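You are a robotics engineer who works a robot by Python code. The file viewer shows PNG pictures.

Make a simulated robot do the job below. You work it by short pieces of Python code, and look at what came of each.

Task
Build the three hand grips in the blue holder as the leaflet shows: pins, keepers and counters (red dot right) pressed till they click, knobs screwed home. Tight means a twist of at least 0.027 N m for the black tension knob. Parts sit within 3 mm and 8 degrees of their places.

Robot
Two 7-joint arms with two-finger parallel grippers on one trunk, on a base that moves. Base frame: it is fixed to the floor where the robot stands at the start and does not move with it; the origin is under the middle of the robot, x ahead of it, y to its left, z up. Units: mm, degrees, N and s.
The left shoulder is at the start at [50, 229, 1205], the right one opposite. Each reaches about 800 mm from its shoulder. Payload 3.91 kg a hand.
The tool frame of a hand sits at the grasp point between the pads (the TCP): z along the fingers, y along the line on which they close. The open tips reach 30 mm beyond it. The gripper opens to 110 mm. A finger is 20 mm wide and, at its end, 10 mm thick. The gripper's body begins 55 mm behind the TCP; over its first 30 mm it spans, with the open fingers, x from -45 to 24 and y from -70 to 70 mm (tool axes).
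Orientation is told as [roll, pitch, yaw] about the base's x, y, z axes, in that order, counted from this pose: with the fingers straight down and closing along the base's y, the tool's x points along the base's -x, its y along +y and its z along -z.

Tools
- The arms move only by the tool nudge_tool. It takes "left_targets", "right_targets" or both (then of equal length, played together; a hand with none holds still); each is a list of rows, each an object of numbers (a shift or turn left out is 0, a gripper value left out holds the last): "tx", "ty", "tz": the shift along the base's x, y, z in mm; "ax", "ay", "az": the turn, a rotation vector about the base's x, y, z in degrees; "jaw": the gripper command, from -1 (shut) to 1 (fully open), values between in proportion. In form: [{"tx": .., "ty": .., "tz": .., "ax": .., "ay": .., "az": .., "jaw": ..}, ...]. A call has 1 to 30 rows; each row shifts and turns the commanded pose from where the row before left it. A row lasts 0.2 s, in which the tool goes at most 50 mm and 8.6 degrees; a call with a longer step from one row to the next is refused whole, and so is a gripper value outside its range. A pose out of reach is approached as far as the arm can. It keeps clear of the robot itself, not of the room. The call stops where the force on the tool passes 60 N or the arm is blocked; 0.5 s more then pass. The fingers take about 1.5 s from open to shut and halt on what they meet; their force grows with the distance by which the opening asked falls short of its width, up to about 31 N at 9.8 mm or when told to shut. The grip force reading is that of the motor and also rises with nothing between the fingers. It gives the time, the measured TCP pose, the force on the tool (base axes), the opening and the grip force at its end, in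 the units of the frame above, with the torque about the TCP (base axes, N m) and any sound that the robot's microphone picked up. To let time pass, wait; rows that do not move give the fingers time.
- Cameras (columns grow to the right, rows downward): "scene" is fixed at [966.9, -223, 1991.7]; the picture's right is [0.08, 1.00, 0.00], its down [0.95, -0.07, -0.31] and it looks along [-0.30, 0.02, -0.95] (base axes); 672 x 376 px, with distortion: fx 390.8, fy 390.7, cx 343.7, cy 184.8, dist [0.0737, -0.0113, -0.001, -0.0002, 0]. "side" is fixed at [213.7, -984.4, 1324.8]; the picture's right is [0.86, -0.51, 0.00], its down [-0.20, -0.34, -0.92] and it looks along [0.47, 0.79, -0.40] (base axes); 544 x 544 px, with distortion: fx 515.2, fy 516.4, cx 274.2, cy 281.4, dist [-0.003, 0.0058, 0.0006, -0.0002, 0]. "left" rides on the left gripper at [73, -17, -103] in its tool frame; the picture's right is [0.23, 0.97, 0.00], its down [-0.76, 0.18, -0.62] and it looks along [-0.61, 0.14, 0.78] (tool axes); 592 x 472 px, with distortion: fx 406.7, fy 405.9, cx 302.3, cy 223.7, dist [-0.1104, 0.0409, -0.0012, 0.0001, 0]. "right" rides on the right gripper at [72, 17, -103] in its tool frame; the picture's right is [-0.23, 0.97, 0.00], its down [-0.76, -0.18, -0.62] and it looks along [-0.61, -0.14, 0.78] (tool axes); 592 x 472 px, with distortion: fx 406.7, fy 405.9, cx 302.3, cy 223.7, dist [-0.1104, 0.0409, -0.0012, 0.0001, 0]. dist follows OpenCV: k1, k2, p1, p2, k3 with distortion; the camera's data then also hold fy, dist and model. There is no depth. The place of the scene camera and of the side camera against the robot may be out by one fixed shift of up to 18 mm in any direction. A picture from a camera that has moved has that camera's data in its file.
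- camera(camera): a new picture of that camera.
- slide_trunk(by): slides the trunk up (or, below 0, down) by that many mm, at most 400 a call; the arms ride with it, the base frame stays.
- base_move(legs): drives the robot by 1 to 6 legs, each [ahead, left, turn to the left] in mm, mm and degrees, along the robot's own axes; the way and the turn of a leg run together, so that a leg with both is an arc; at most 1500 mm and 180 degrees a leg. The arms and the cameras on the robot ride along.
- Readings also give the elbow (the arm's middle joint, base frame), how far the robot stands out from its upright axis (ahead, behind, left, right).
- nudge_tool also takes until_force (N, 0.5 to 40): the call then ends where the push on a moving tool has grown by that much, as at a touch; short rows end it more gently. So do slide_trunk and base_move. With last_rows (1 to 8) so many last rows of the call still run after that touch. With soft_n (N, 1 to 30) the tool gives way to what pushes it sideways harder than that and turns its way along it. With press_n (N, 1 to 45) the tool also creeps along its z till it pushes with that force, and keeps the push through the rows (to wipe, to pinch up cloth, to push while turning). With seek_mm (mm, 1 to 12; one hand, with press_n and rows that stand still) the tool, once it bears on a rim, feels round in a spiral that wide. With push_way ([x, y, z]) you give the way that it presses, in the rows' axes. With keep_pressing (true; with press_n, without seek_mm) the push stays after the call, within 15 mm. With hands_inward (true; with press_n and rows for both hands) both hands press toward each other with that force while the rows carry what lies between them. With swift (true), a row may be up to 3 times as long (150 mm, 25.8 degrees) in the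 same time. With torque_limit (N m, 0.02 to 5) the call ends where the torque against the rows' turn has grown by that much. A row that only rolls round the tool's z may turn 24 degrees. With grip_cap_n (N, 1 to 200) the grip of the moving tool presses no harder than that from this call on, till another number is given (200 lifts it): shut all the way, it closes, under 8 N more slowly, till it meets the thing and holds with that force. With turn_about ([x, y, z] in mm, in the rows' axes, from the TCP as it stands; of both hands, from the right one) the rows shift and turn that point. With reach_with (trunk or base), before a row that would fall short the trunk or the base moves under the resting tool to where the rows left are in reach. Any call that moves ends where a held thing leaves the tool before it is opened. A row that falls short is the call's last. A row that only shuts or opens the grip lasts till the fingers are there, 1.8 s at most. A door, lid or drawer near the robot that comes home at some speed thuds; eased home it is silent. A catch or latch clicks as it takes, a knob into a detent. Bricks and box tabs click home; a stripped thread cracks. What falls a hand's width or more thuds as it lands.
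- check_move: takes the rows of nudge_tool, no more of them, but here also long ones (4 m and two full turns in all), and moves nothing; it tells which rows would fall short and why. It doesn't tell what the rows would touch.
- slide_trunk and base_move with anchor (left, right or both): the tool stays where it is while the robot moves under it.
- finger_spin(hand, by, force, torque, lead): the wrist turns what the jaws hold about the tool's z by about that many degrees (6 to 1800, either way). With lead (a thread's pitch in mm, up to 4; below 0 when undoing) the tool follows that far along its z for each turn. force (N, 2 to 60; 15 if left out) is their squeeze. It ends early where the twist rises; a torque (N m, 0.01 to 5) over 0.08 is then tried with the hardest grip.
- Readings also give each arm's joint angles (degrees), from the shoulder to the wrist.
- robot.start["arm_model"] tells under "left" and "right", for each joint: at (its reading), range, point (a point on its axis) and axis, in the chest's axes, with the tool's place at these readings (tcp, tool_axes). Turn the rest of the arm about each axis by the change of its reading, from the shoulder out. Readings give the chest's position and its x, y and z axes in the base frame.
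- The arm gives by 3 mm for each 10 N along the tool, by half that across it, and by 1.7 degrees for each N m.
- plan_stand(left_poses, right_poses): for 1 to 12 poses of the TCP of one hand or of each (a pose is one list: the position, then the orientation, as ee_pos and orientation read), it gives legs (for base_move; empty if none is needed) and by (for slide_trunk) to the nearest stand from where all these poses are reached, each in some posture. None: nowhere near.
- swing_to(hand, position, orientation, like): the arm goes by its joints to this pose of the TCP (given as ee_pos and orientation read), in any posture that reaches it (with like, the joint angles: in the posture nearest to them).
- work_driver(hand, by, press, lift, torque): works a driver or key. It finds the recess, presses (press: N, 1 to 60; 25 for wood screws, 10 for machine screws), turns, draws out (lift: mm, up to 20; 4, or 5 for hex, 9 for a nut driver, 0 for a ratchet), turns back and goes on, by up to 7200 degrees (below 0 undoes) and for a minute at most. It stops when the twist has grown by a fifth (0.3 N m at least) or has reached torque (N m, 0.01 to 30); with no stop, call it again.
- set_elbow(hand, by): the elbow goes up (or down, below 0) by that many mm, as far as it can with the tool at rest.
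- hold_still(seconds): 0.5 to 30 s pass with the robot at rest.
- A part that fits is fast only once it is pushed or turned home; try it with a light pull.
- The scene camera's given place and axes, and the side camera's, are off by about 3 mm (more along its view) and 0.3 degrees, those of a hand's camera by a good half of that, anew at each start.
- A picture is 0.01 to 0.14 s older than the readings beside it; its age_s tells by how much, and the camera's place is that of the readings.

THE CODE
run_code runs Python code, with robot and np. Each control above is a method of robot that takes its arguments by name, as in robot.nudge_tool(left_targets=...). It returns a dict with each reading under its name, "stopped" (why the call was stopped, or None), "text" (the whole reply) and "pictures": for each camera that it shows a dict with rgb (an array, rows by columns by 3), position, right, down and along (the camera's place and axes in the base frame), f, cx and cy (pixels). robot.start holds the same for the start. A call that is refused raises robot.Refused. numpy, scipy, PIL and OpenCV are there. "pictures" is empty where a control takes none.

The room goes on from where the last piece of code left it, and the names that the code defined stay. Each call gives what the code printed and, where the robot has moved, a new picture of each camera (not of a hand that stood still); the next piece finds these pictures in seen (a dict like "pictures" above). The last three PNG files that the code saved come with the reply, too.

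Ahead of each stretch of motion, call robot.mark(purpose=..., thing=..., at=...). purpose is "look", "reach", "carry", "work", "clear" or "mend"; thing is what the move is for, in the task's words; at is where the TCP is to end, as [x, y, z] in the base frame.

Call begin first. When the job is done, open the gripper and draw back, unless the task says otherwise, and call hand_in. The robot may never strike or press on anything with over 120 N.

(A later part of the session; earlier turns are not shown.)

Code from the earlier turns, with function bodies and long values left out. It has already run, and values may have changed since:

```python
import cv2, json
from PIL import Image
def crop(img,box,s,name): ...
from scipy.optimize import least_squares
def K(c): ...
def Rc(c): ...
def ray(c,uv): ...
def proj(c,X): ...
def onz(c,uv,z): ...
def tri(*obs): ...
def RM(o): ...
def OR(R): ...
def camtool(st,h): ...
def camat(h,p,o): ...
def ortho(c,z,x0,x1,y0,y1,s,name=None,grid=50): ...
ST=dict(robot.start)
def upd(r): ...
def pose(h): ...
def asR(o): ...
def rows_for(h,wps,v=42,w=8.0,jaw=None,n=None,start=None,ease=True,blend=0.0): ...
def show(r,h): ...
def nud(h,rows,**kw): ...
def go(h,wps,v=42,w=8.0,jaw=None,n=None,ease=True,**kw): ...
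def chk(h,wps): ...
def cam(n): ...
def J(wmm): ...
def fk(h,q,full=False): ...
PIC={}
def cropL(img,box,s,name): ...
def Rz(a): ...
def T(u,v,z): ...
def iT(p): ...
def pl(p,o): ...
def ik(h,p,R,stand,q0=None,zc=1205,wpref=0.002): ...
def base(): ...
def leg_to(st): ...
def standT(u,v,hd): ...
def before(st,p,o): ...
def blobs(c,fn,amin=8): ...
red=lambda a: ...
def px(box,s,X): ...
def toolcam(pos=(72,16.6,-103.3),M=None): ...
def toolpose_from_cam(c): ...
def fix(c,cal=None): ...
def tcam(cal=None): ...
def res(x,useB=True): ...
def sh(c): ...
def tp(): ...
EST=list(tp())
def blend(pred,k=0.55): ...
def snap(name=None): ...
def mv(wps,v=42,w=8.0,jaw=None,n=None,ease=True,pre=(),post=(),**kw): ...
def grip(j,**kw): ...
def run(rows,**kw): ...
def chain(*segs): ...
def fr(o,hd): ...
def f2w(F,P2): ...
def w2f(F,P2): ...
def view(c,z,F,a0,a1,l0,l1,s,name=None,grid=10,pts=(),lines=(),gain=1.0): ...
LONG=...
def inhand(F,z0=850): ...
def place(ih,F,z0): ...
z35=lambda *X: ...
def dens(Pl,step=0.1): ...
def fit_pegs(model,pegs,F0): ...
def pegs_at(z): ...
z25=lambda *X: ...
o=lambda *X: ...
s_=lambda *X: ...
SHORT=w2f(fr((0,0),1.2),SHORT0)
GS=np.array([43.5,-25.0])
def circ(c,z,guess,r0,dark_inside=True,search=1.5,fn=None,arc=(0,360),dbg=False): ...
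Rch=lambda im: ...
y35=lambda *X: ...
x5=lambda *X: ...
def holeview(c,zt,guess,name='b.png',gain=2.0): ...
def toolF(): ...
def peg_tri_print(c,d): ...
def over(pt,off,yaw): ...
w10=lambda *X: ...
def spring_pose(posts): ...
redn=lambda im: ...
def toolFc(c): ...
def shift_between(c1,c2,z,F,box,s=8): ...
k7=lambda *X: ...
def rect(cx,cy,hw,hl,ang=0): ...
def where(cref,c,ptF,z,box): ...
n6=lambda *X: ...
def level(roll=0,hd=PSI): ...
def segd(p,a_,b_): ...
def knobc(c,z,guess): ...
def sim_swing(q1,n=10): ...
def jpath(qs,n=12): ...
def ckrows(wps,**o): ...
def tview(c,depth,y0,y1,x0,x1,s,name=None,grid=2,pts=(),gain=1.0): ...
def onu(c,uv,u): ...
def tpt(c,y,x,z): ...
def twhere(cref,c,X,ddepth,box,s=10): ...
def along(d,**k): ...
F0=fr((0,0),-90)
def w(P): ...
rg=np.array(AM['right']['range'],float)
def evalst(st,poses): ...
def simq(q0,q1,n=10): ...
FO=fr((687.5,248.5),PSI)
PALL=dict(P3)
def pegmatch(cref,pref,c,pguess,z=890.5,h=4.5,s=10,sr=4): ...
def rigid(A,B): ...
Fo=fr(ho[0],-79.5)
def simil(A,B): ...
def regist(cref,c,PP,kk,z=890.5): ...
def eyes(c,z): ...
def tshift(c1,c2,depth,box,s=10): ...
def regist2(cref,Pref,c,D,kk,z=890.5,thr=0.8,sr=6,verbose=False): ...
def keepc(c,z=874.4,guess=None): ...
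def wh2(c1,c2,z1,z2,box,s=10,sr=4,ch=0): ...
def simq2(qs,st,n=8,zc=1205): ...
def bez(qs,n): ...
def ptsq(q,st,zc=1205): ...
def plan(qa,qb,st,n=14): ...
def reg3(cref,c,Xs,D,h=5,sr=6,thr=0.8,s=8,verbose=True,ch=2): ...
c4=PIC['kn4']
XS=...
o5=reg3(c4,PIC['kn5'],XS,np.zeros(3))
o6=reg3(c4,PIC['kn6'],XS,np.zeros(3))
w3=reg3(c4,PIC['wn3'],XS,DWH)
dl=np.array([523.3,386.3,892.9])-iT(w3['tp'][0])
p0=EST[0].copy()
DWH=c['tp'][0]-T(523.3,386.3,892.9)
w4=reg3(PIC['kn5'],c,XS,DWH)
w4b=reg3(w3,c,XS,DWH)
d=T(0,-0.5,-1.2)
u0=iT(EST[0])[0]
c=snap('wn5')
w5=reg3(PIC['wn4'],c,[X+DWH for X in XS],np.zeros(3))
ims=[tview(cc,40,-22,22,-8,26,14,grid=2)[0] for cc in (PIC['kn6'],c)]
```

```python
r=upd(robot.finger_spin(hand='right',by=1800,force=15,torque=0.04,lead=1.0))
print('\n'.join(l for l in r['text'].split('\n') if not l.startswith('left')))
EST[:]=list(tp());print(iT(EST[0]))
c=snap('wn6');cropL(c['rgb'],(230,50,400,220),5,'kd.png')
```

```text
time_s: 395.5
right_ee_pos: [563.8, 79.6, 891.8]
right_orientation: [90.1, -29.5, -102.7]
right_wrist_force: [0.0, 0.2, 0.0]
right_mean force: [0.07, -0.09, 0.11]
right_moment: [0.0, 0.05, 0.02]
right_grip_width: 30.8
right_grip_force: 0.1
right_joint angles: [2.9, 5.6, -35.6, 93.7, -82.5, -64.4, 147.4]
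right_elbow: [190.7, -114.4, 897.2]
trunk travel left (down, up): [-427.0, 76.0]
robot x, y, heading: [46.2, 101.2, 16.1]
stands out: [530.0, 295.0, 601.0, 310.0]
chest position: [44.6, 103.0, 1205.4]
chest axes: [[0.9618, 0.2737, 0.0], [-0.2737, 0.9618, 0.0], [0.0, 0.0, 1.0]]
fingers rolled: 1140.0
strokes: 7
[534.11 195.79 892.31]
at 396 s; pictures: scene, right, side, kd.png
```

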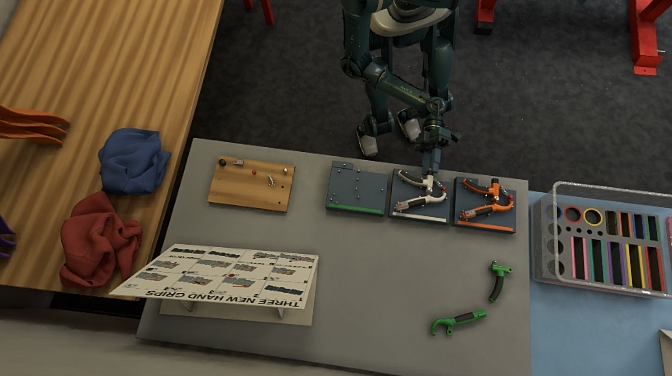

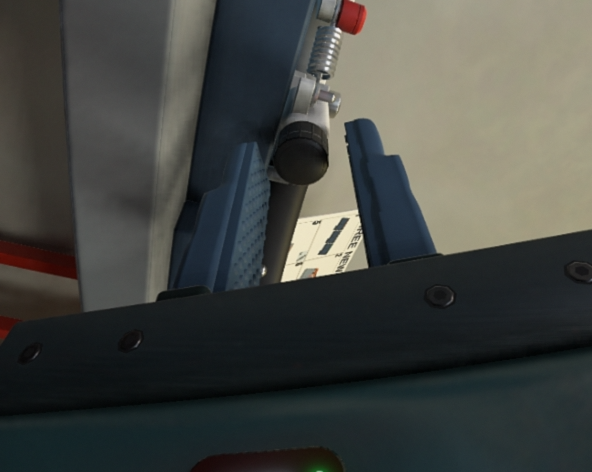

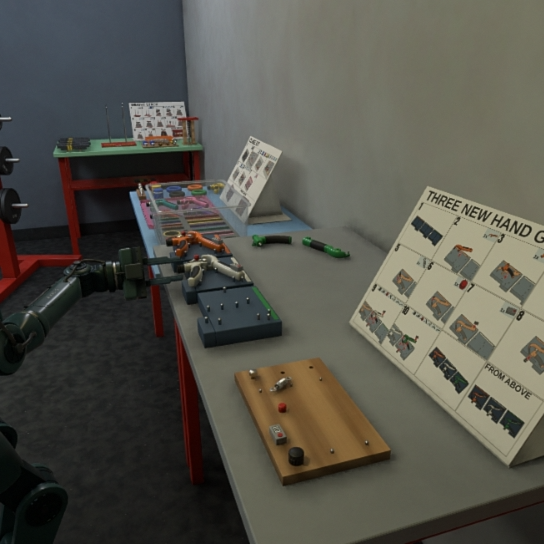

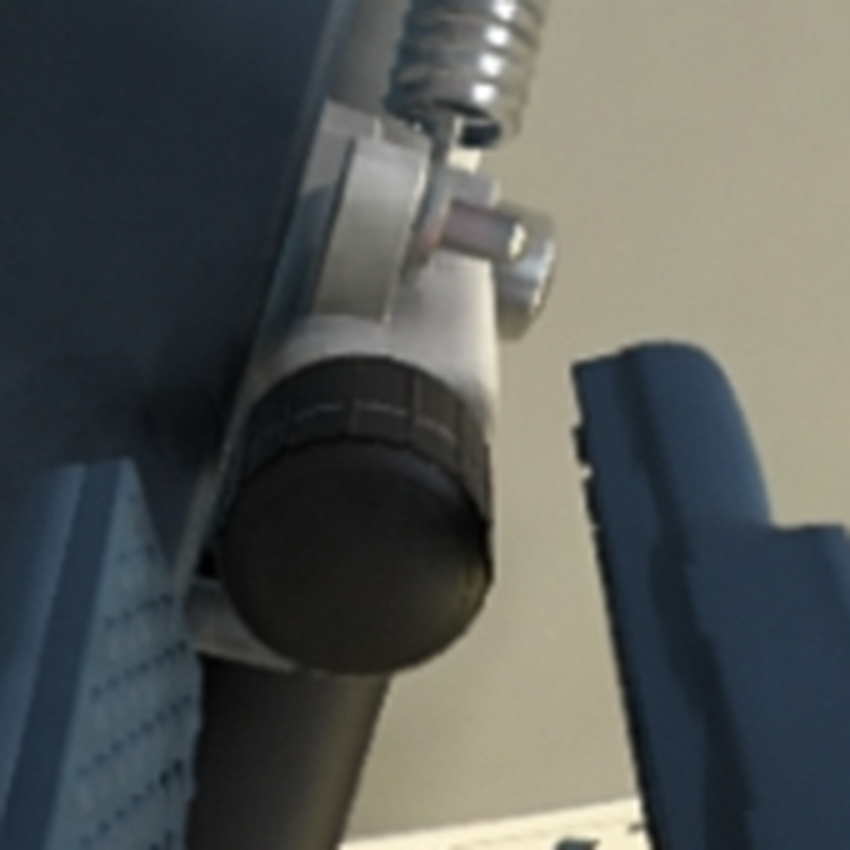

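```python
r=upd(robot.finger_spin(hand='right',by=1000,force=15,torque=0.04,lead=1.0))
print('\n'.join(l for l in r['text'].split('\n') if not l.startswith('left')))
EST[:]=list(tp());print(iT(EST[0]))
c=snap('wn7');cropL(c['rgb'],(230,50,400,220),5,'kd.png')
```

```text
time_s: 428.2
right_ee_pos: [564.0, 79.8, 891.9]
right_orientation: [-90.5, -32.9, 78.2]
right_wrist_force: [0.4, -0.7, -0.2]
right_mean force: [0.14, 0.19, -0.33]
right_moment: [0.04, 0.03, 0.0]
right_grip_width: 30.6
right_grip_force: 0.1
right_joint angles: [23.3, 22.2, -66.4, 93.6, -60.2, -89.1, 39.0]
right_elbow: [302.7, -167.9, 941.8]
trunk travel left (down, up): [-427.0, 76.0]
robot x, y, heading: [46.2, 101.2, 16.1]
stands out: [530.0, 295.0, 601.0, 397.0]
chest position: [44.6, 103.0, 1205.5]
chest axes: [[0.9618, 0.2737, 0.0], [-0.2737, 0.9618, 0.0], [0.0, 0.0, 1.0]]
fingers rolled: 286.0
strokes: 4
stopped: the twist at the wrist rose to the torque asked for
[534.38 196.2  891.76]
at 428 s; pictures: scene, right, side, kd.png
```

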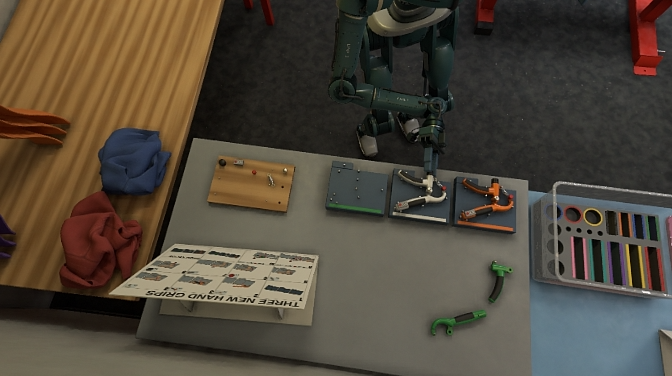

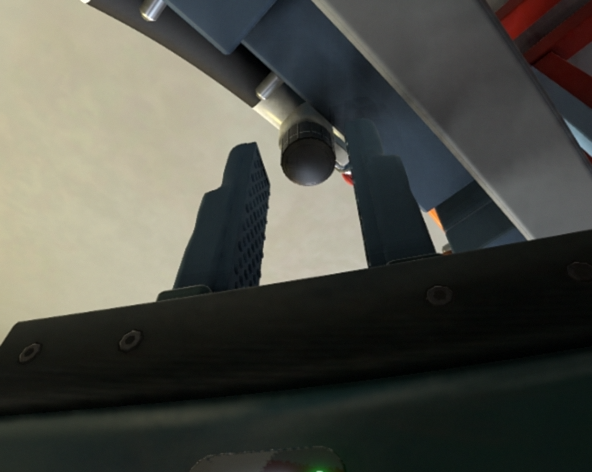

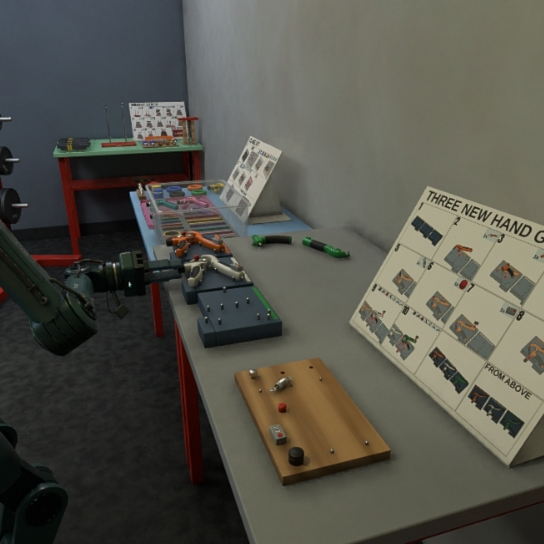

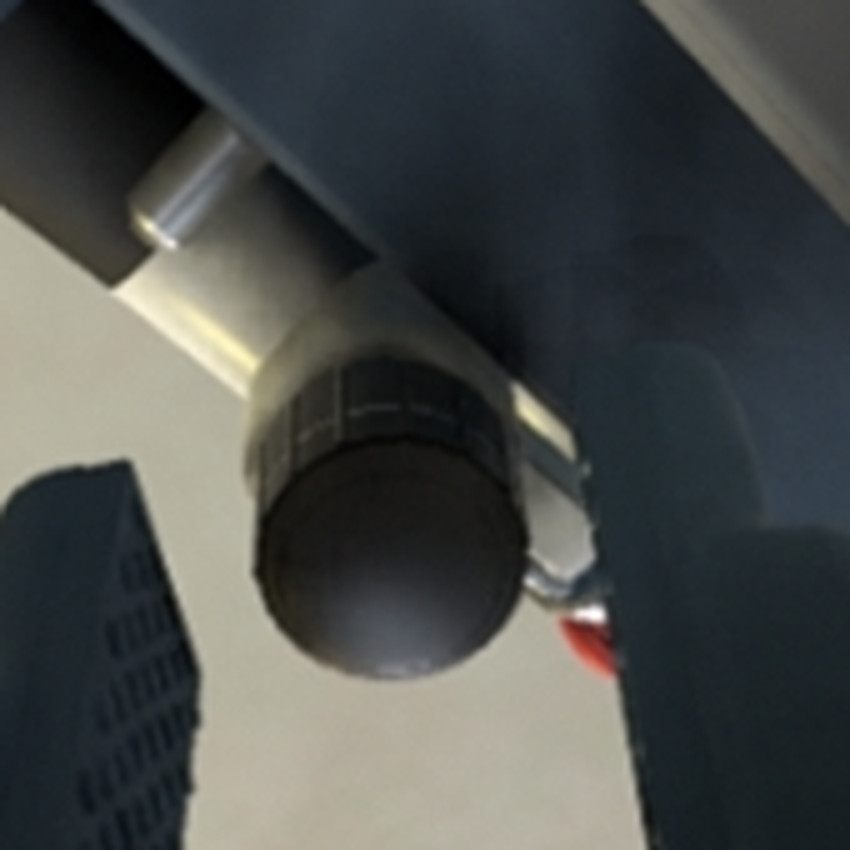

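```python
S=sh(cam('scene'))
FGL=fr((1040,63),98);FGS=fr((890,259),-15)
view(S,866,F0,-300,0,840,1100,3.6,'a.png',grid=20,lines=[w(f2w(FGL,LONG)),w(f2w(FGS,SHORT))],gain=1.8)
```

```text
at 428 s; pictures: a.png
```

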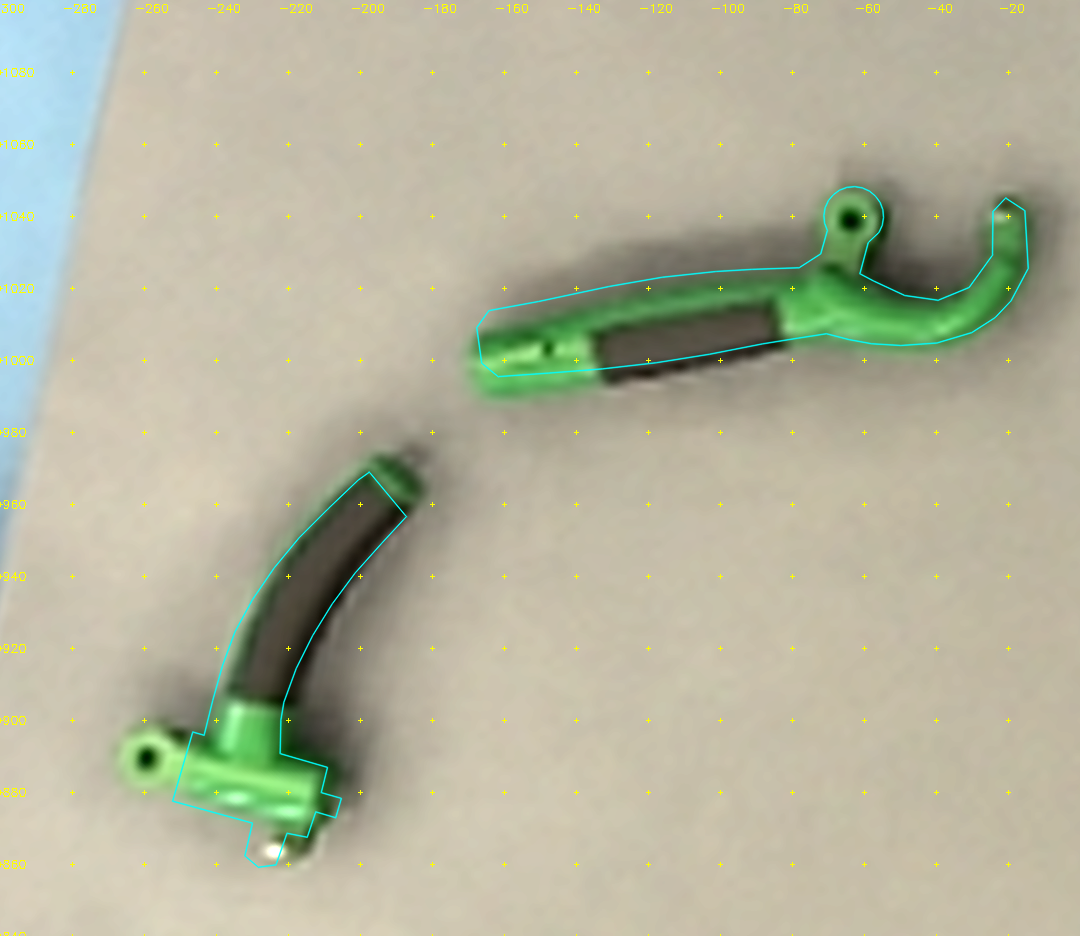

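```python
FGL=fr((1036.7,66.8),100.8);FGS=fr((887.5,262),-14);PGn=np.array([606.5,-122.8])
poses=[('lg',np.r_[f2w(FGL,(51,21.2)),884],100.8),('lh',np.r_[f2w(FGL,(51,21.2)),950],100.8),('lp',np.r_[f2w(fr(PGn,-79.5),(51,21.2)),916],-79.5),('sg',np.r_[f2w(FGS,GS),884],-25.2),('sp',np.r_[f2w(fr(PGn,-102.1),GS),916],-113.5),('sh',np.r_[f2w(fr(PGn,-102.1),GS),960],-113.5)]
def evalst(st,poses):
    out=[]
    for n,p,y in poses:
        best=None
        for j7 in (-100,0,100):
            q,e,el=ik('right',p,[0,0,y],st,q0=[85,50,-98,90,-90,78,j7])
            if best is None or e<best[1]-0.5: best=(q,e)
        q,e=best;m=np.minimum(q-rg[:,0],rg[:,1]-q)
        out.append('%s:%d(j%d) j2 %d j4 %d j7 %d%s |'%(n,m.min(),m.argmin()+1,q[1],q[3],q[6],'' if e<3 else ' !%.0f'%e))
    return ' '.join(out)
for s in [(290,370,25),(300,400,15),(270,380,30),(300,350,20),(310,420,20)]:
    print(s,evalst(standT(*s),poses))
poses2=[('pg',[541.9,-365,903],168),('pp',np.r_[PGn,932],168),('spg',[566.5,-408.5,898],-160.4),('spp',np.r_[PGn+[-18,36],918],-148.7),('kg',[537.8,-459.2,899],-157),('cg',[502.3,-505,899],-102.5),('cp',np.r_[PGn+[37.8,-85.3],936],-79.5),('ng',[499.6,-554.8,901],167.9)]
for s in [(170,20,10),(150,60,15),(190,0,5)]:
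    print(s,evalst(standT(*s),poses2))
```

```text
(290, 370, 25) lg:38(j6) j2 36 j4 54 j7 110 | lh:34(j6) j2 39 j4 59 j7 112 | lp:21(j4) j2 122 j4 122 j7 -87 | sg:39(j6) j2 34 j4 77 j7 -97 | sp:13(j4) j2 131 j4 130 j7 -54 | sh:8(j2) j2 138 j4 133 j7 -62 |
(300, 400, 15) lg:38(j6) j2 22 j4 42 j7 102 | lh:33(j6) j2 25 j4 49 j7 105 | lp:26(j4) j2 111 j4 117 j7 -89 | sg:39(j6) j2 23 j4 71 j7 -102 | sp:17(j4) j2 122 j4 126 j7 -56 | sh:15(j4) j2 127 j4 128 j7 -61 |
(270, 380, 30) lg:39(j6) j2 44 j4 54 j7 107 | lh:33(j6) j2 47 j4 59 j7 109 | lp:20(j2) j2 126 j4 118 j7 -96 | sg:39(j6) j2 42 j4 79 j7 -98 | sp:14(j2) j2 132 j4 126 j7 -78 | sh:5(j2) j2 141 j4 128 j7 -75 |
(300, 350, 20) lg:38(j6) j2 25 j4 46 j7 108 | lh:33(j6) j2 28 j4 52 j7 111 | lp:17(j4) j2 115 j4 126 j7 -79 | sg:39(j6) j2 23 j4 70 j7 -98 | sp:9(j4) j2 125 j4 134 j7 -43 | sh:6(j4) j2 132 j4 137 j7 -51 |
(310, 420, 20) lg:38(j6) j2 38 j4 59 j7 108 | lh:33(j6) j2 40 j4 64 j7 110 | lp:26(j2) j2 120 j4 117 j7 -97 | sg:39(j6) j2 36 j4 83 j7 -97 | sp:17(j2) j2 129 j4 124 j7 -71 | sh:10(j2) j2 136 j4 127 j7 -73 |
(170, 20, 10) pg:30(j4) j2 72 j4 113 j7 52 | pp:37(j6) j2 29 j4 100 j7 81 | spg:38(j6) j2 72 j4 104 j7 10 | spp:38(j6) j2 23 j4 100 j7 44 | kg:39(j4) j2 80 j4 104 j7 0 | cg:39(j4) j2 88 j4 104 j7 -62 | cp:36(j6) j2 39 j4 95 j7 -45 | ng:45(j6) j2 90 j4 96 j7 16 |
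(150, 60, 15) pg:32(j4) j2 82 j4 111 j7 43 | pp:36(j6) j2 43 j4 105 j7 78 | spg:40(j6) j2 81 j4 100 j7 2 | spp:37(j6) j2 37 j4 106 j7 41 | kg:44(j6) j2 88 j4 99 j7 -9 | cg:46(j4) j2 96 j4 97 j7 -72 | cp:35(j6) j2 51 j4 97 j7 -50 | ng:50(j2) j2 96 j4 88 j7 6 |
(190, 0, 5) pg:29(j4) j2 63 j4 114 j7 56 | pp:37(j6) j2 19 j4 96 j7 83 | spg:37(j6) j2 64 j4 105 j7 15 | spp:36(j2) j2 13 j4 96 j7 45 | kg:37(j4) j2 73 j4 106 j7 4 | cg:36(j4) j2 81 j4 107 j7 -58 | cp:36(j6) j2 29 j4 92 j7 -43 | ng:41(j6) j2 83 j4 100 j7 21 |
at 428 s; pictures: none, as the robot has not moved
```

```python
G1=standT(305,415,15);print(G1,leg_to(G1))
pv,Rv=before(G1,T(815,330,1000),[0,0,135]);print(iT(pv),OR(Rv))
qb,e,el=ik('right',T(485,196.2,893),EST[1],base(),q0=ST['right_joint angles']);print(qb,e)
q1,e,el=ik('right',pv,Rv,base(),q0=[86,50,-95,101,-94,85,79]);print(q1,e)
Xp,f=plan(qb,q1,base());print(np.round(Xp),f)
for q in bez([qb,Xp[0],Xp[1],q1],10):
    Pq=ptsq(q,base());print(np.round(q),*[np.round(x) for x in Pq[:4]])
qs=bez([qb,Xp[0],Xp[1],q1],24);b=base();ch=np.array(ST['chest position'])
wp=[(T(485,196.2,892.5),EST[1])]+[(Rz(b[2])@fk('right',q)[0]+ch,Rz(b[2])@fk('right',q)[1],J(50)) for q in qs[2:-1]]+[(pv,Rv,J(50))]
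rows,txt=ckrows(wp);print(len(rows),txt)
```

```text
[np.float64(385.2155908164609), np.float64(341.8463815691559), 2.9000000000000004] [374.91288340402036, 181.7941247282355, -13.200000000000001]
[ 539.9   142.34 1000.  ] [  0.    0.  148.2]
[  6.25  13.9  -52.5   98.7  -76.87 -81.01  31.58] 0.00832744621486453
[  95.81   46.64 -100.4   100.41  -87.17   83.22  101.13] 0.0004601604918340905
[[  15.   98. -100.  159.  -48.  -66.   31.]
 [  82.  113.  -71.  119.  -78.   28.   72.]] 956.0027217219023
[  6.  14. -52.  99. -77. -81.  32.] [521. 196. 893.] [383. 144. 840.] [295. 196. 891.] [ 244. -100.  903.]
[ 10.  37. -64. 114. -70. -74.  33.] [510. 177. 917.] [401.  77. 864.] [297. 102. 905.] [ 306. -195.  952.]
[ 18.  56. -73. 124. -66. -64.  36.] [504. 159. 938.] [428.  28. 897.] [320.  28. 934.] [ 348. -256. 1026.]
[ 27.  70. -78. 129. -65. -49.  41.] [506. 147. 961.] [460.  -2. 935.] [354. -21. 971.] [ 363. -293. 1098.]
[ 38.  81. -81. 131. -65. -33.  47.] [512. 139. 982.] [494. -17. 972.] [ 392.  -51. 1012.] [ 359. -315. 1151.]
[ 49.  86. -83. 129. -68. -14.  55.] [522. 132. 997.] [ 527.  -25. 1005.] [ 432.  -68. 1052.] [ 349. -326. 1181.]
[ 61.  88. -84. 125. -71.   6.  64.] [ 537.  124. 1004.] [ 559.  -29. 1034.] [ 472.  -73. 1093.] [ 348. -328. 1191.]
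[ 72.  85. -86. 120. -75.  26.  73.] [ 554.  118. 1002.] [ 588.  -25. 1057.] [ 509.  -62. 1131.] [ 363. -317. 1191.]
[ 82.  77. -89. 113. -80.  47.  83.] [564. 118. 994.] [ 611.   -7. 1077.] [ 541.  -27. 1166.] [ 396. -289. 1193.]
[ 90.  64. -93. 106. -84.  66.  92.] [562. 128. 981.] [ 619.   35. 1094.] [ 557.   41. 1190.] [ 439. -235. 1205.]
[  96.   47. -100.  100.  -87.   83.  101.] [540. 142. 964.] [ 602.  103. 1103.] [ 540.  142. 1190.] [ 476. -149. 1224.]
22 every row is in reach
at 428 s; pictures: scene, side
```

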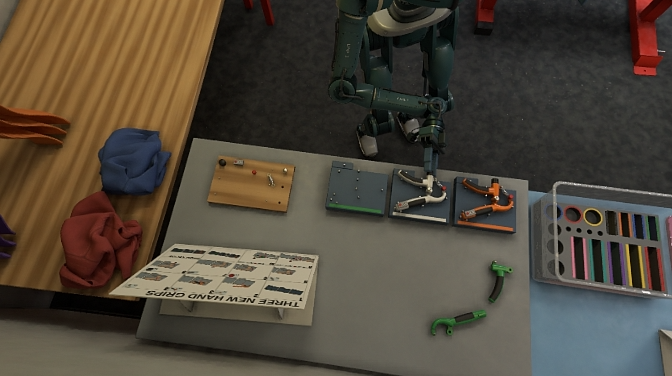

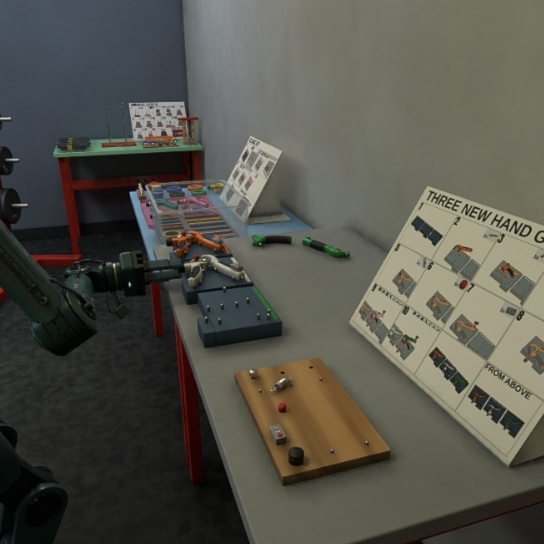

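```python
robot.mark(purpose='clear', thing='black tension knob for the white grip', at=[float(x) for x in pv])
rows=chain(([wp[0]],dict(v=22,ease=False)),(wp[1:],dict()))
r=run(rows)
if not r['stopped'] and np.linalg.norm(EST[0]-pv)<15 and r['right_joint angles'][5]>0:
    robot.mark(purpose='reach', thing='green long handle', at=[float(x) for x in T(815,330,1000)])
    r=upd(robot.base_move(legs=[leg_to(G1)]));show(r,'right');print(base())
    EST[:]=list(tp());print(EST[0],OR(EST[1]))
    c=snap('gh0')
```

```text
right t 434.6 pos [557.5, 25.5, 1000.6] ori [0.2, 0.2, 147.8] F [-0.7, 0.0, -0.4] M [0.0, 0.01, -0.01] w 49.9 gf 0.1 stop None
    right joints allow a turn about the tool's z of: [80.0, -270.0]
    est [ 557.38   25.5  1000.21] [  0.1    0.12 147.96] err [-0.36 -0.5   0.21] q [114.6, 40.2, -126.7, 100.2, -74.3, 68.0, 98.9]
right t 441.4 pos [844.6, 142.4, 1000.8] ori [0.2, 0.3, 135.8] F [-0.7, -0.2, -0.5] M [0.04, 0.01, -0.01] w 49.9 gf 0.0 stop stopped in leg 1: the robot was blocked (the scanner: something stands in the base's way); the commanded pose is now the measured one
    stops so far: 1 | stopped in leg 1: the robot was blocked (the scanner: something stands in the base's way); the commanded pose is now the measured one
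[357.2 323.6   4. ]
[ 844.46  142.11 1001.3 ] [  0.18   0.21 135.89]
at 441 s; pictures: scene, right, left, side
```

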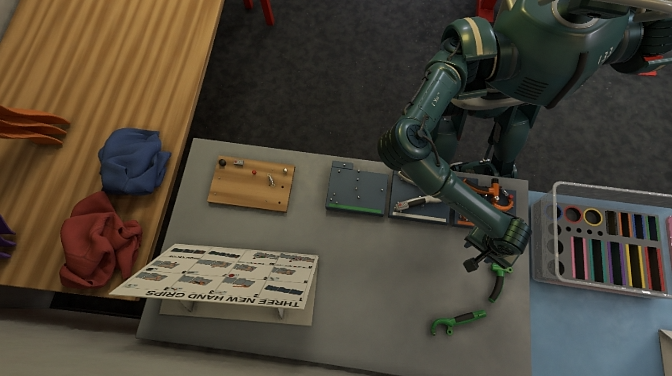

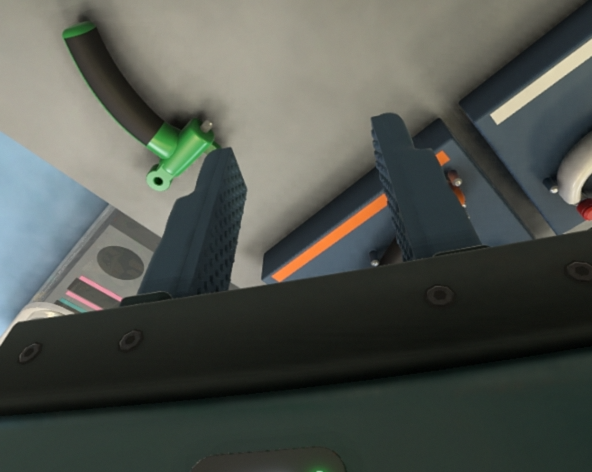

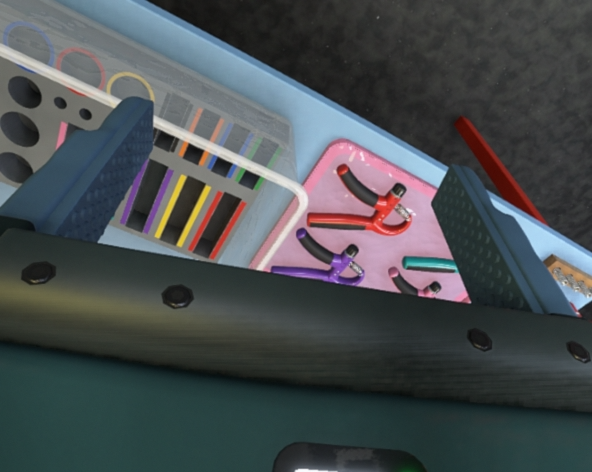

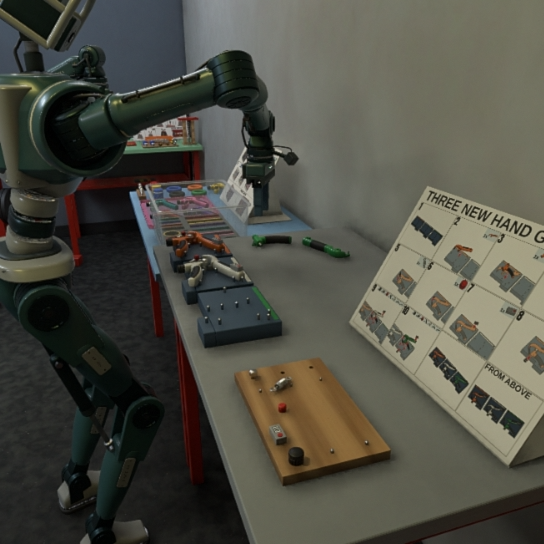

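```python
print(iT(np.r_[base()[:2],0]),evalst(base(),poses))
g=f2w(FGL,(51,21.2));gp=f2w(fr(PGn,-79.5),(51,21.2))
r=chk('right',[(np.r_[g,928],[0,0,100.8]),(np.r_[g,884],[0,0,100.8]),(np.r_[g,960],[0,0,100.8]),(np.r_[(g+gp)/2,970],[0,0,190]),(np.r_[gp,960],[0,0,-79.5]),(np.r_[gp,916],[0,0,-79.5])])
c=PIC['gh0'];h=circ(c,869,onz(c,[158,181],869),3.25,fn=lambda im:im[...,1]);print(h)
view(c,860.5,fr(h[0],-14),-30,110,-70,20,7,'a.png',grid=10,lines=[SHORT],gain=1.2)
```

```text
[281.43 391.29   0.  ] lg:29(j4) j2 17 j4 31 j7 96 | lh:32(j6) j2 22 j4 39 j7 100 | lp:27(j4) j2 109 j4 116 j7 -88 | sg:39(j6) j2 22 j4 66 j7 -105 | sp:18(j4) j2 120 j4 125 j7 -54 | sh:16(j4) j2 125 j4 127 j7 -58 |
every row is in reach
(array([888.05, 259.22]), np.float64(3.2084894354223326), 0.15201697686819649)
at 441 s; pictures: scene, side, a.png
```

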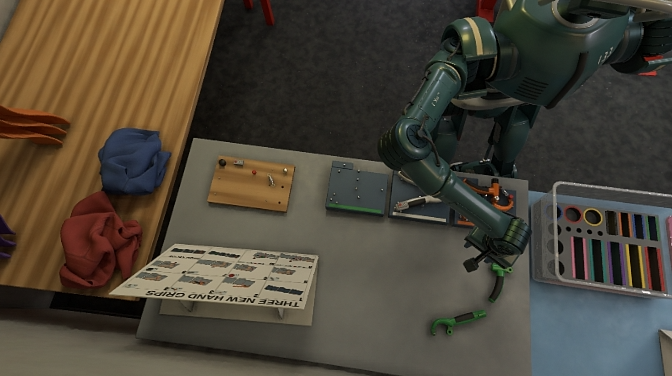

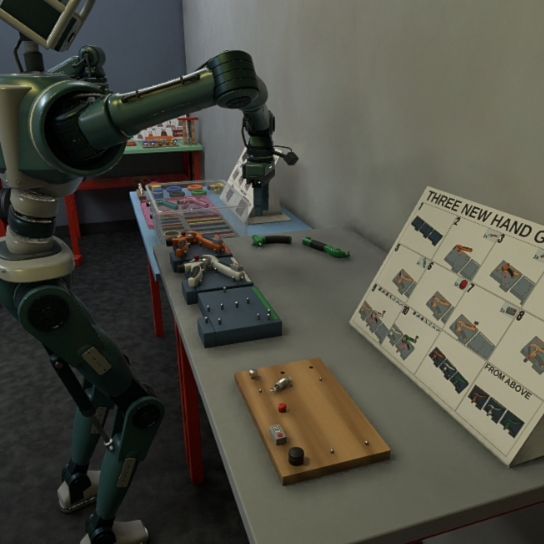

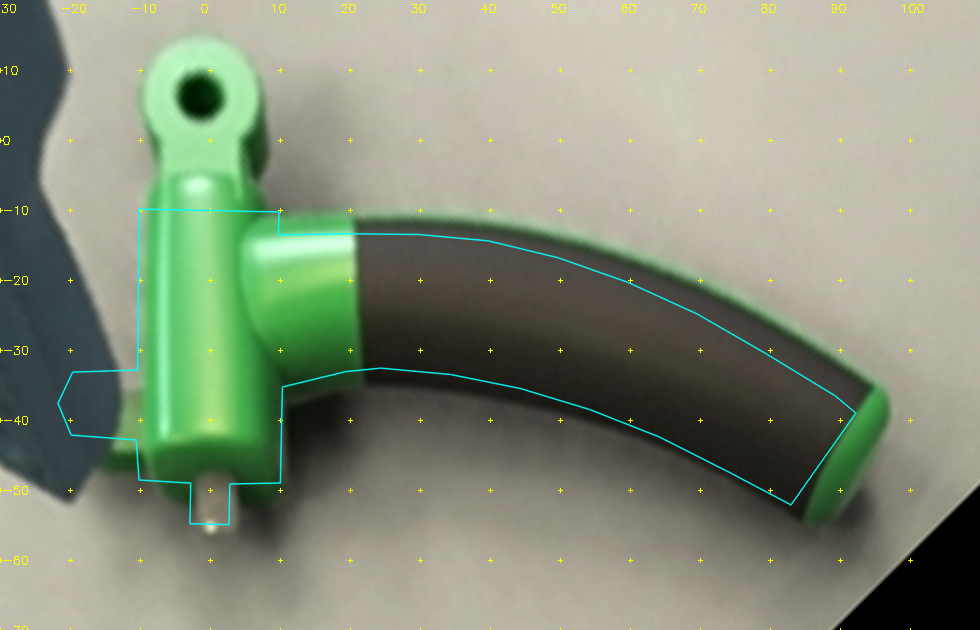

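```python
FGS=fr((888.05,259.2),-13.7);FGL=fr((1037.3,64.2),100.8)
g=f2w(FGL,(51,21.2));gh=f2w(FGL,(42,21.2))
robot.mark(purpose='reach', thing='green long handle', at=[float(g[0]),float(g[1]),884])
r=mv([(np.r_[gh-[25,-5],962],[0,0,106]),(np.r_[gh,925],[0,0,100.8])],jaw=J(48),post=[{}])
c=snap('gl0');Gch=lambda im:im[...,1]
h=circ(c,860.5,FGL[:2],3.25,fn=Gch,search=2.5);print(h)
view(c,861,fr(h[0],100.8),-15,120,-15,55,7,'a.png',grid=10,lines=[LONG],gain=1.2)
```

```text
right t 443.0 pos [1008.8, 102.3, 925.9] ori [0.0, -0.2, 100.8] F [-0.1, 0.2, -0.1] M [-0.02, 0.02, 0.02] w 47.9 gf 0.1 stop None
    right joints allow a turn about the tool's z of: [80.0, -270.0] | stops so far: 1
    est [1008.26  101.85  925.16] [ -0.    -0.1  100.78] err [-0.35  0.37  0.16] q [90.5, 19.0, -121.9, 36.7, -63.2, 72.1, 96.4]
(array([1037.29,   66.39]), np.float64(3.2472181840703684), 0.06633016596507813)
at 443 s; pictures: scene, right, side, a.png
```

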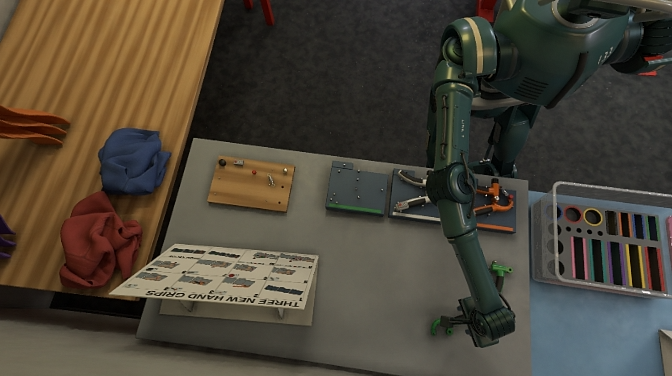

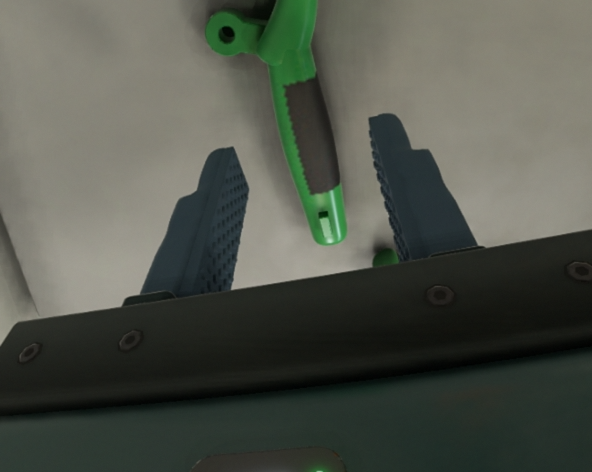

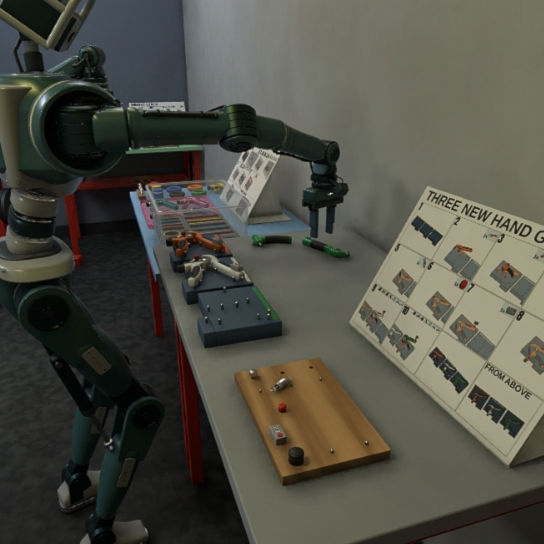

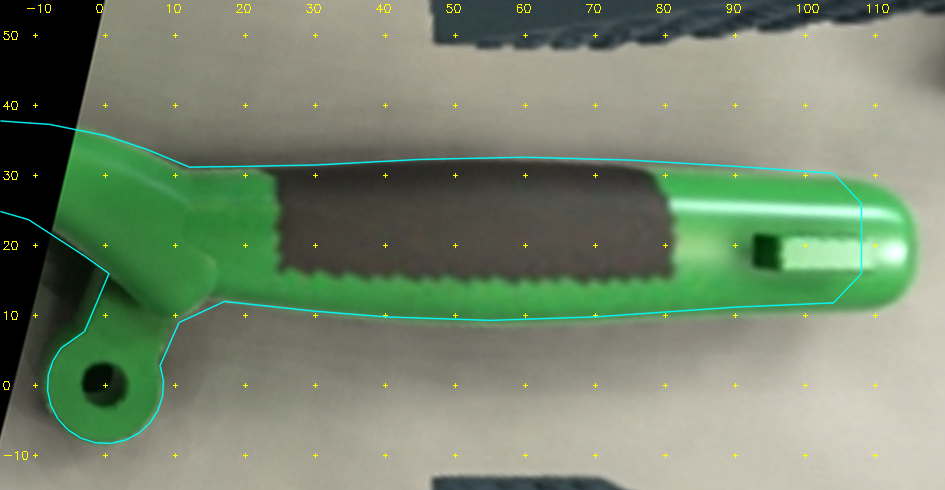

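```python
FGL=fr((1037.3,66.4),100.6);g=f2w(FGL,(50.5,21.1))
r=mv([(np.r_[g,905],[0,0,100.6]),(np.r_[g,884],[0,0,100.6])],v=20,jaw=J(42))
c=snap('gl1');h=circ(c,860.5,FGL[:2],3.25,fn=Gch,search=2.0);ht=w2f(toolFc(c),h[0]);print(h,ht)
if np.linalg.norm(ht-[-21,50.5])<3 and h[2]<0.2:
    r=grip(-1);c=snap('gl2');h=circ(c,860.5,h[0],3.25,fn=Gch);print(h,w2f(toolFc(c),h[0]))
cw=PIC['wl2']
i1=view(cw,861,fr((896.05,88.0),OR(cw['tp'][1])[2]),-10,120,-12,45,7,grid=10,lines=[LONG])
i2=view(c,861,fr(h[0],OR(c['tp'][1])[2]),-10,120,-12,45,7,grid=10,lines=[LONG],gain=1.3)
Image.fromarray(np.vstack([i1,i2])).save('a.png')
```

```text
right t 444.2 pos [1007.7, 112.6, 884.2] ori [-0.1, -0.1, 100.9] F [0.9, -0.4, 0.1] M [-0.01, -0.02, -0.02] w 42.0 gf 0.1 stop None
    right joints allow a turn about the tool's z of: [80.0, -270.0] | stops so far: 1
    est [1007.58  112.48  884.04] [ -0.04  -0.1  100.74] err [0.31 0.33 0.04] q [84.9, 15.4, -121.3, 30.4, -63.3, 69.6, 94.6]
(array([1036.77,   66.73]), np.float64(3.367442890248825), 0.16381707486951425) [-20.15  50.39]
right t 445.0 pos [1007.7, 112.7, 884.0] ori [0.1, 0.3, 100.9] F [-0.8, -0.3, 0.3] M [0.07, 0.0, 0.01] w 22.5 gf 31.3 stop None
    right joints allow a turn about the tool's z of: [80.0, -270.0] | stops so far: 1
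(array([1037.35,   67.04]), np.float64(3.4075166388287808), 0.09553068813173149) [-20.48  50.26]
at 445 s; pictures: scene, right, side, a.png
```

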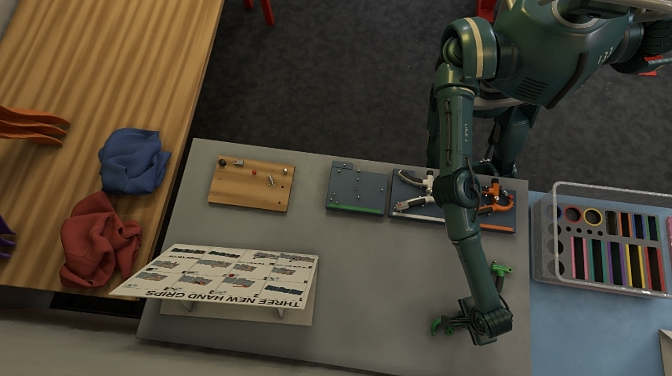

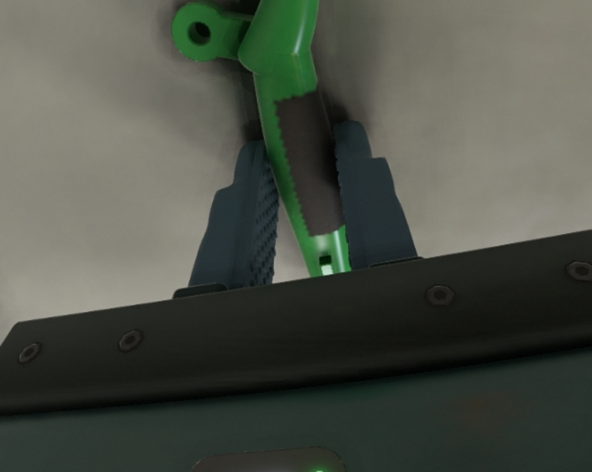

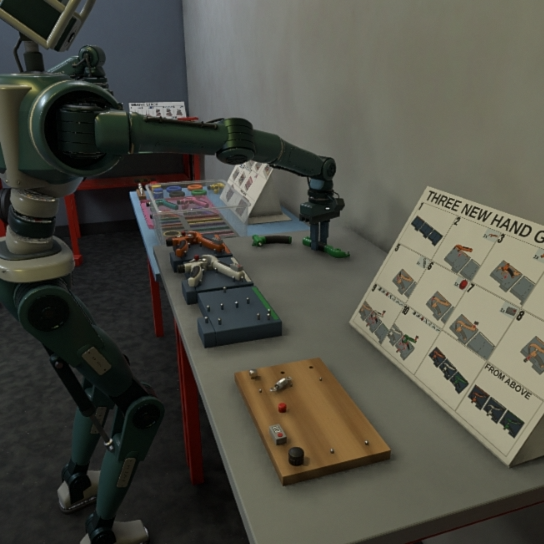

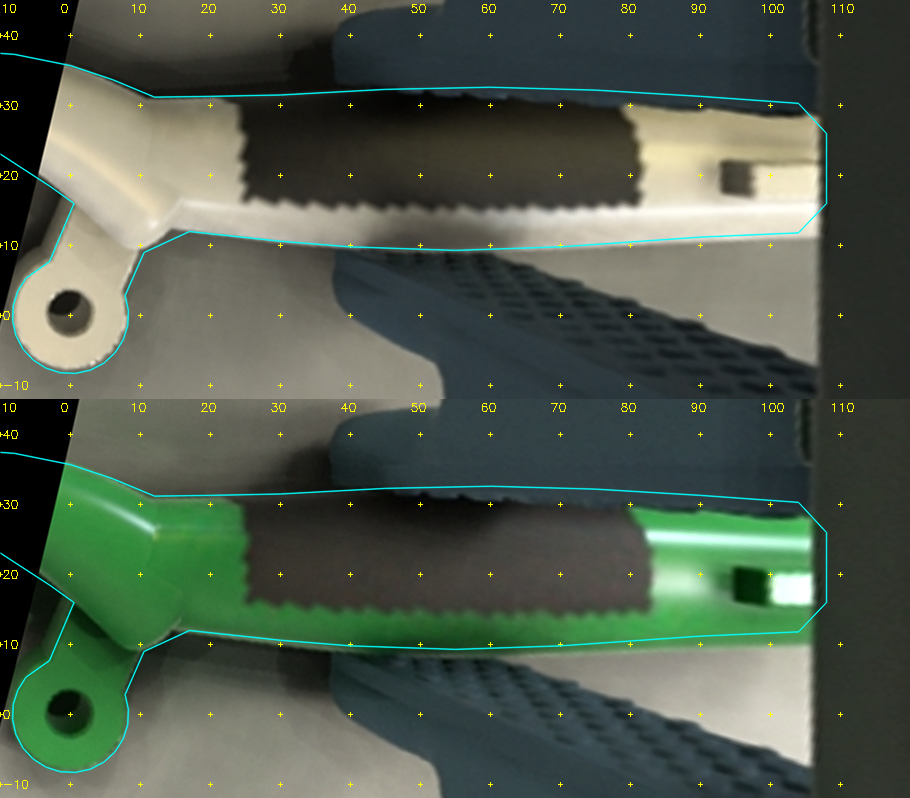

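```python
HG=np.array([-20.2,50.5]);yw=-79.6+0.7
gp=over(PGn,HG,yw);print(gp)
robot.mark(purpose='carry', thing='green long handle', at=[float(gp[0]),float(gp[1]),913.5])
p0=EST[0].copy()
wps=[(p0+[-3,0,30],None),(p0+[-40,-25,82],[0,0,112]),(np.r_[(p0[:2]+gp)/2,972],[0,0,190]),(np.r_[gp+[20,15],964],[0,0,-88]),(np.r_[gp,932],[0,0,yw])]
rows,txt=ckrows(wps);print(len(rows),txt)
if 'every row' in txt:
    r=run(rows+[{}])
    c=snap('gh1')
    KL=['snN','snF','seN','seF','lnF','lnN']
    g1=regist2(PIC['oh3'],PALL,c,PGn-[689.1,248.5],KL,verbose=True,thr=0.75)
    print('TCP in the orange frame',g1['tp'][0],'hole',f2w(toolFc(g1),HG))
```

```text
[ 636.04 -168.47]
25 every row is in reach
right t 450.4 pos [635.9, -169.3, 929.1] ori [0.1, 0.0, -79.1] F [-0.7, 0.8, -1.0] M [-0.04, 0.0, -0.01] w 22.5 gf 31.1 stop None
    right joints allow a turn about the tool's z of: [270.0, -80.0] | stops so far: 1
    est [ 635.99 -168.82  930.88] [  0.05  -0.03 -79.03] err [-0.05 -0.35 -1.12] q [108.9, 114.9, -119.7, 117.2, -102.8, 82.6, -91.7]
[('snN', array([ -82.9, -371.9]), 0.95), ('snF', array([ -82.7, -371.9]), 0.95), ('seN', array([ -83.3, -372.4]), 0.97), ('seF', array([ -83. , -372.5]), 0.97), ('lnF', array([ -81.9, -371.6]), 0.9), ('lnN', array([ -82.7, -372.3]), 0.55)]
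  reg [ 82.05 371.2   -1.83] ['snN', 'snF', 'seN', 'seF', 'lnF'] rot 0.13 res 0.16
TCP in the orange frame [718.04 202.38 929.05] hole [688.6  248.11]
at 450 s; pictures: scene, right, side
```

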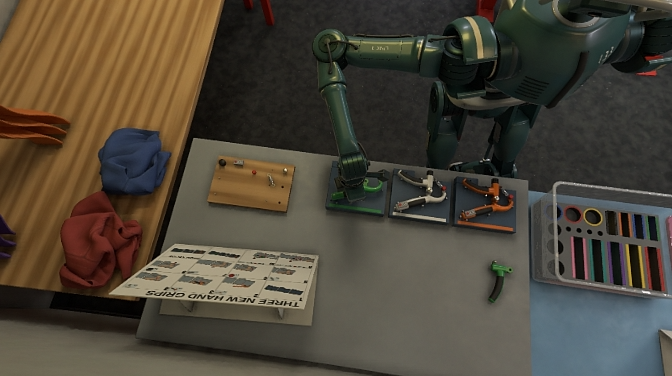

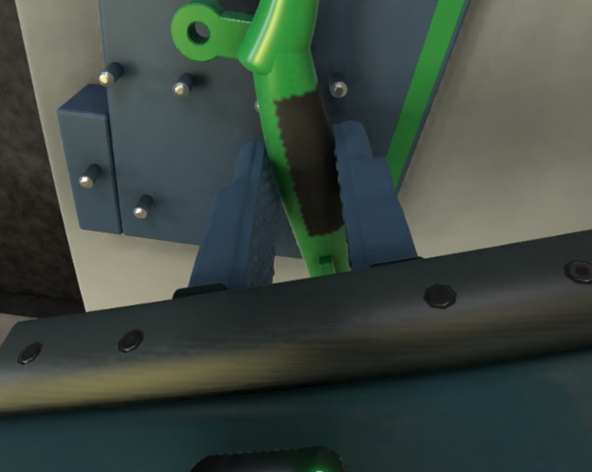

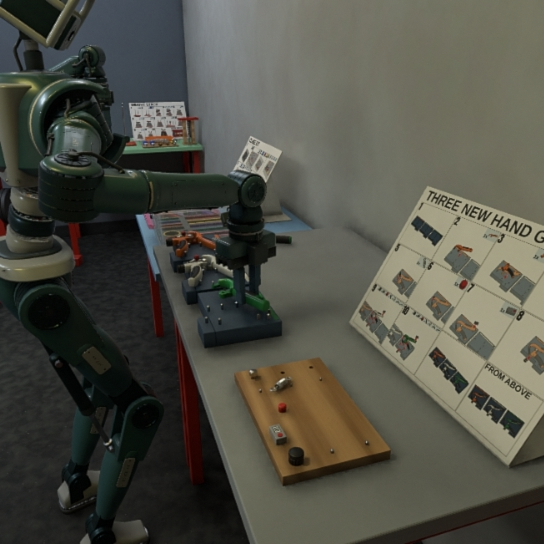

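```python
rows=[dict(tx=0.8,ty=0.2,tz=-3)]+[dict(tz=-3)]*3+[dict(tz=-1.5)]*6
r=run(rows,until_force=5)
c=snap('gh2');g2=regist2(PIC['oh3'],PALL,c,PGn-[689.1,248.5],KL,thr=0.75)
print('TCP in the orange frame',g2['tp'][0],'hole',f2w(toolFc(g2),HG),circ(g2,891.5,(689.1,248.5),3.25,fn=Gch))
i1=view(PIC['oh3'],891.5,Fo,-10,125,-25,55,7,grid=10,lines=[LONG],gain=1.3)
i2=view(g2,891.5,Fo,-10,125,-25,55,7,grid=10,lines=[LONG],gain=1.3)
Image.fromarray(np.vstack([i1,i2])).save('a.png')
```

```text
right t 452.8 pos [637.7, -168.4, 914.6] ori [0.1, 0.3, -79.1] F [0.4, 0.1, -0.5] M [0.02, -0.01, 0.02] w 22.5 gf 30.7 stop stopped in row 9 (right hand): the force on the tool changed by as much as was asked; the commanded pose now lies on the row's line, as far along as the tool got
    right joints allow a turn about the tool's z of: [280.0, -80.0] | stops so far: 1 | stopped in row 9 (right hand): the force on the tool changed by as much as was asked; the commanded pose now lies on the row's line, as far along as the tool got
    est [ 637.16 -168.89  915.12] [  0.08   0.25 -79.11] err [ 0.36 -0.27  5.24] q [108.0, 113.9, -121.3, 116.2, -102.9, 80.1, -91.6]
  reg [ 81.86 371.39  -0.74] ['snN', 'snF', 'seN', 'seF', 'lnF', 'lnN'] rot -0.13 res 0.05
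TCP in the orange frame [719.02 202.5  914.38] hole [689.64 248.28] (array([689.31, 248.35]), np.float64(3.2663913431253673), 0.0761692667486451)
at 453 s; pictures: scene, right, side, a.png
```

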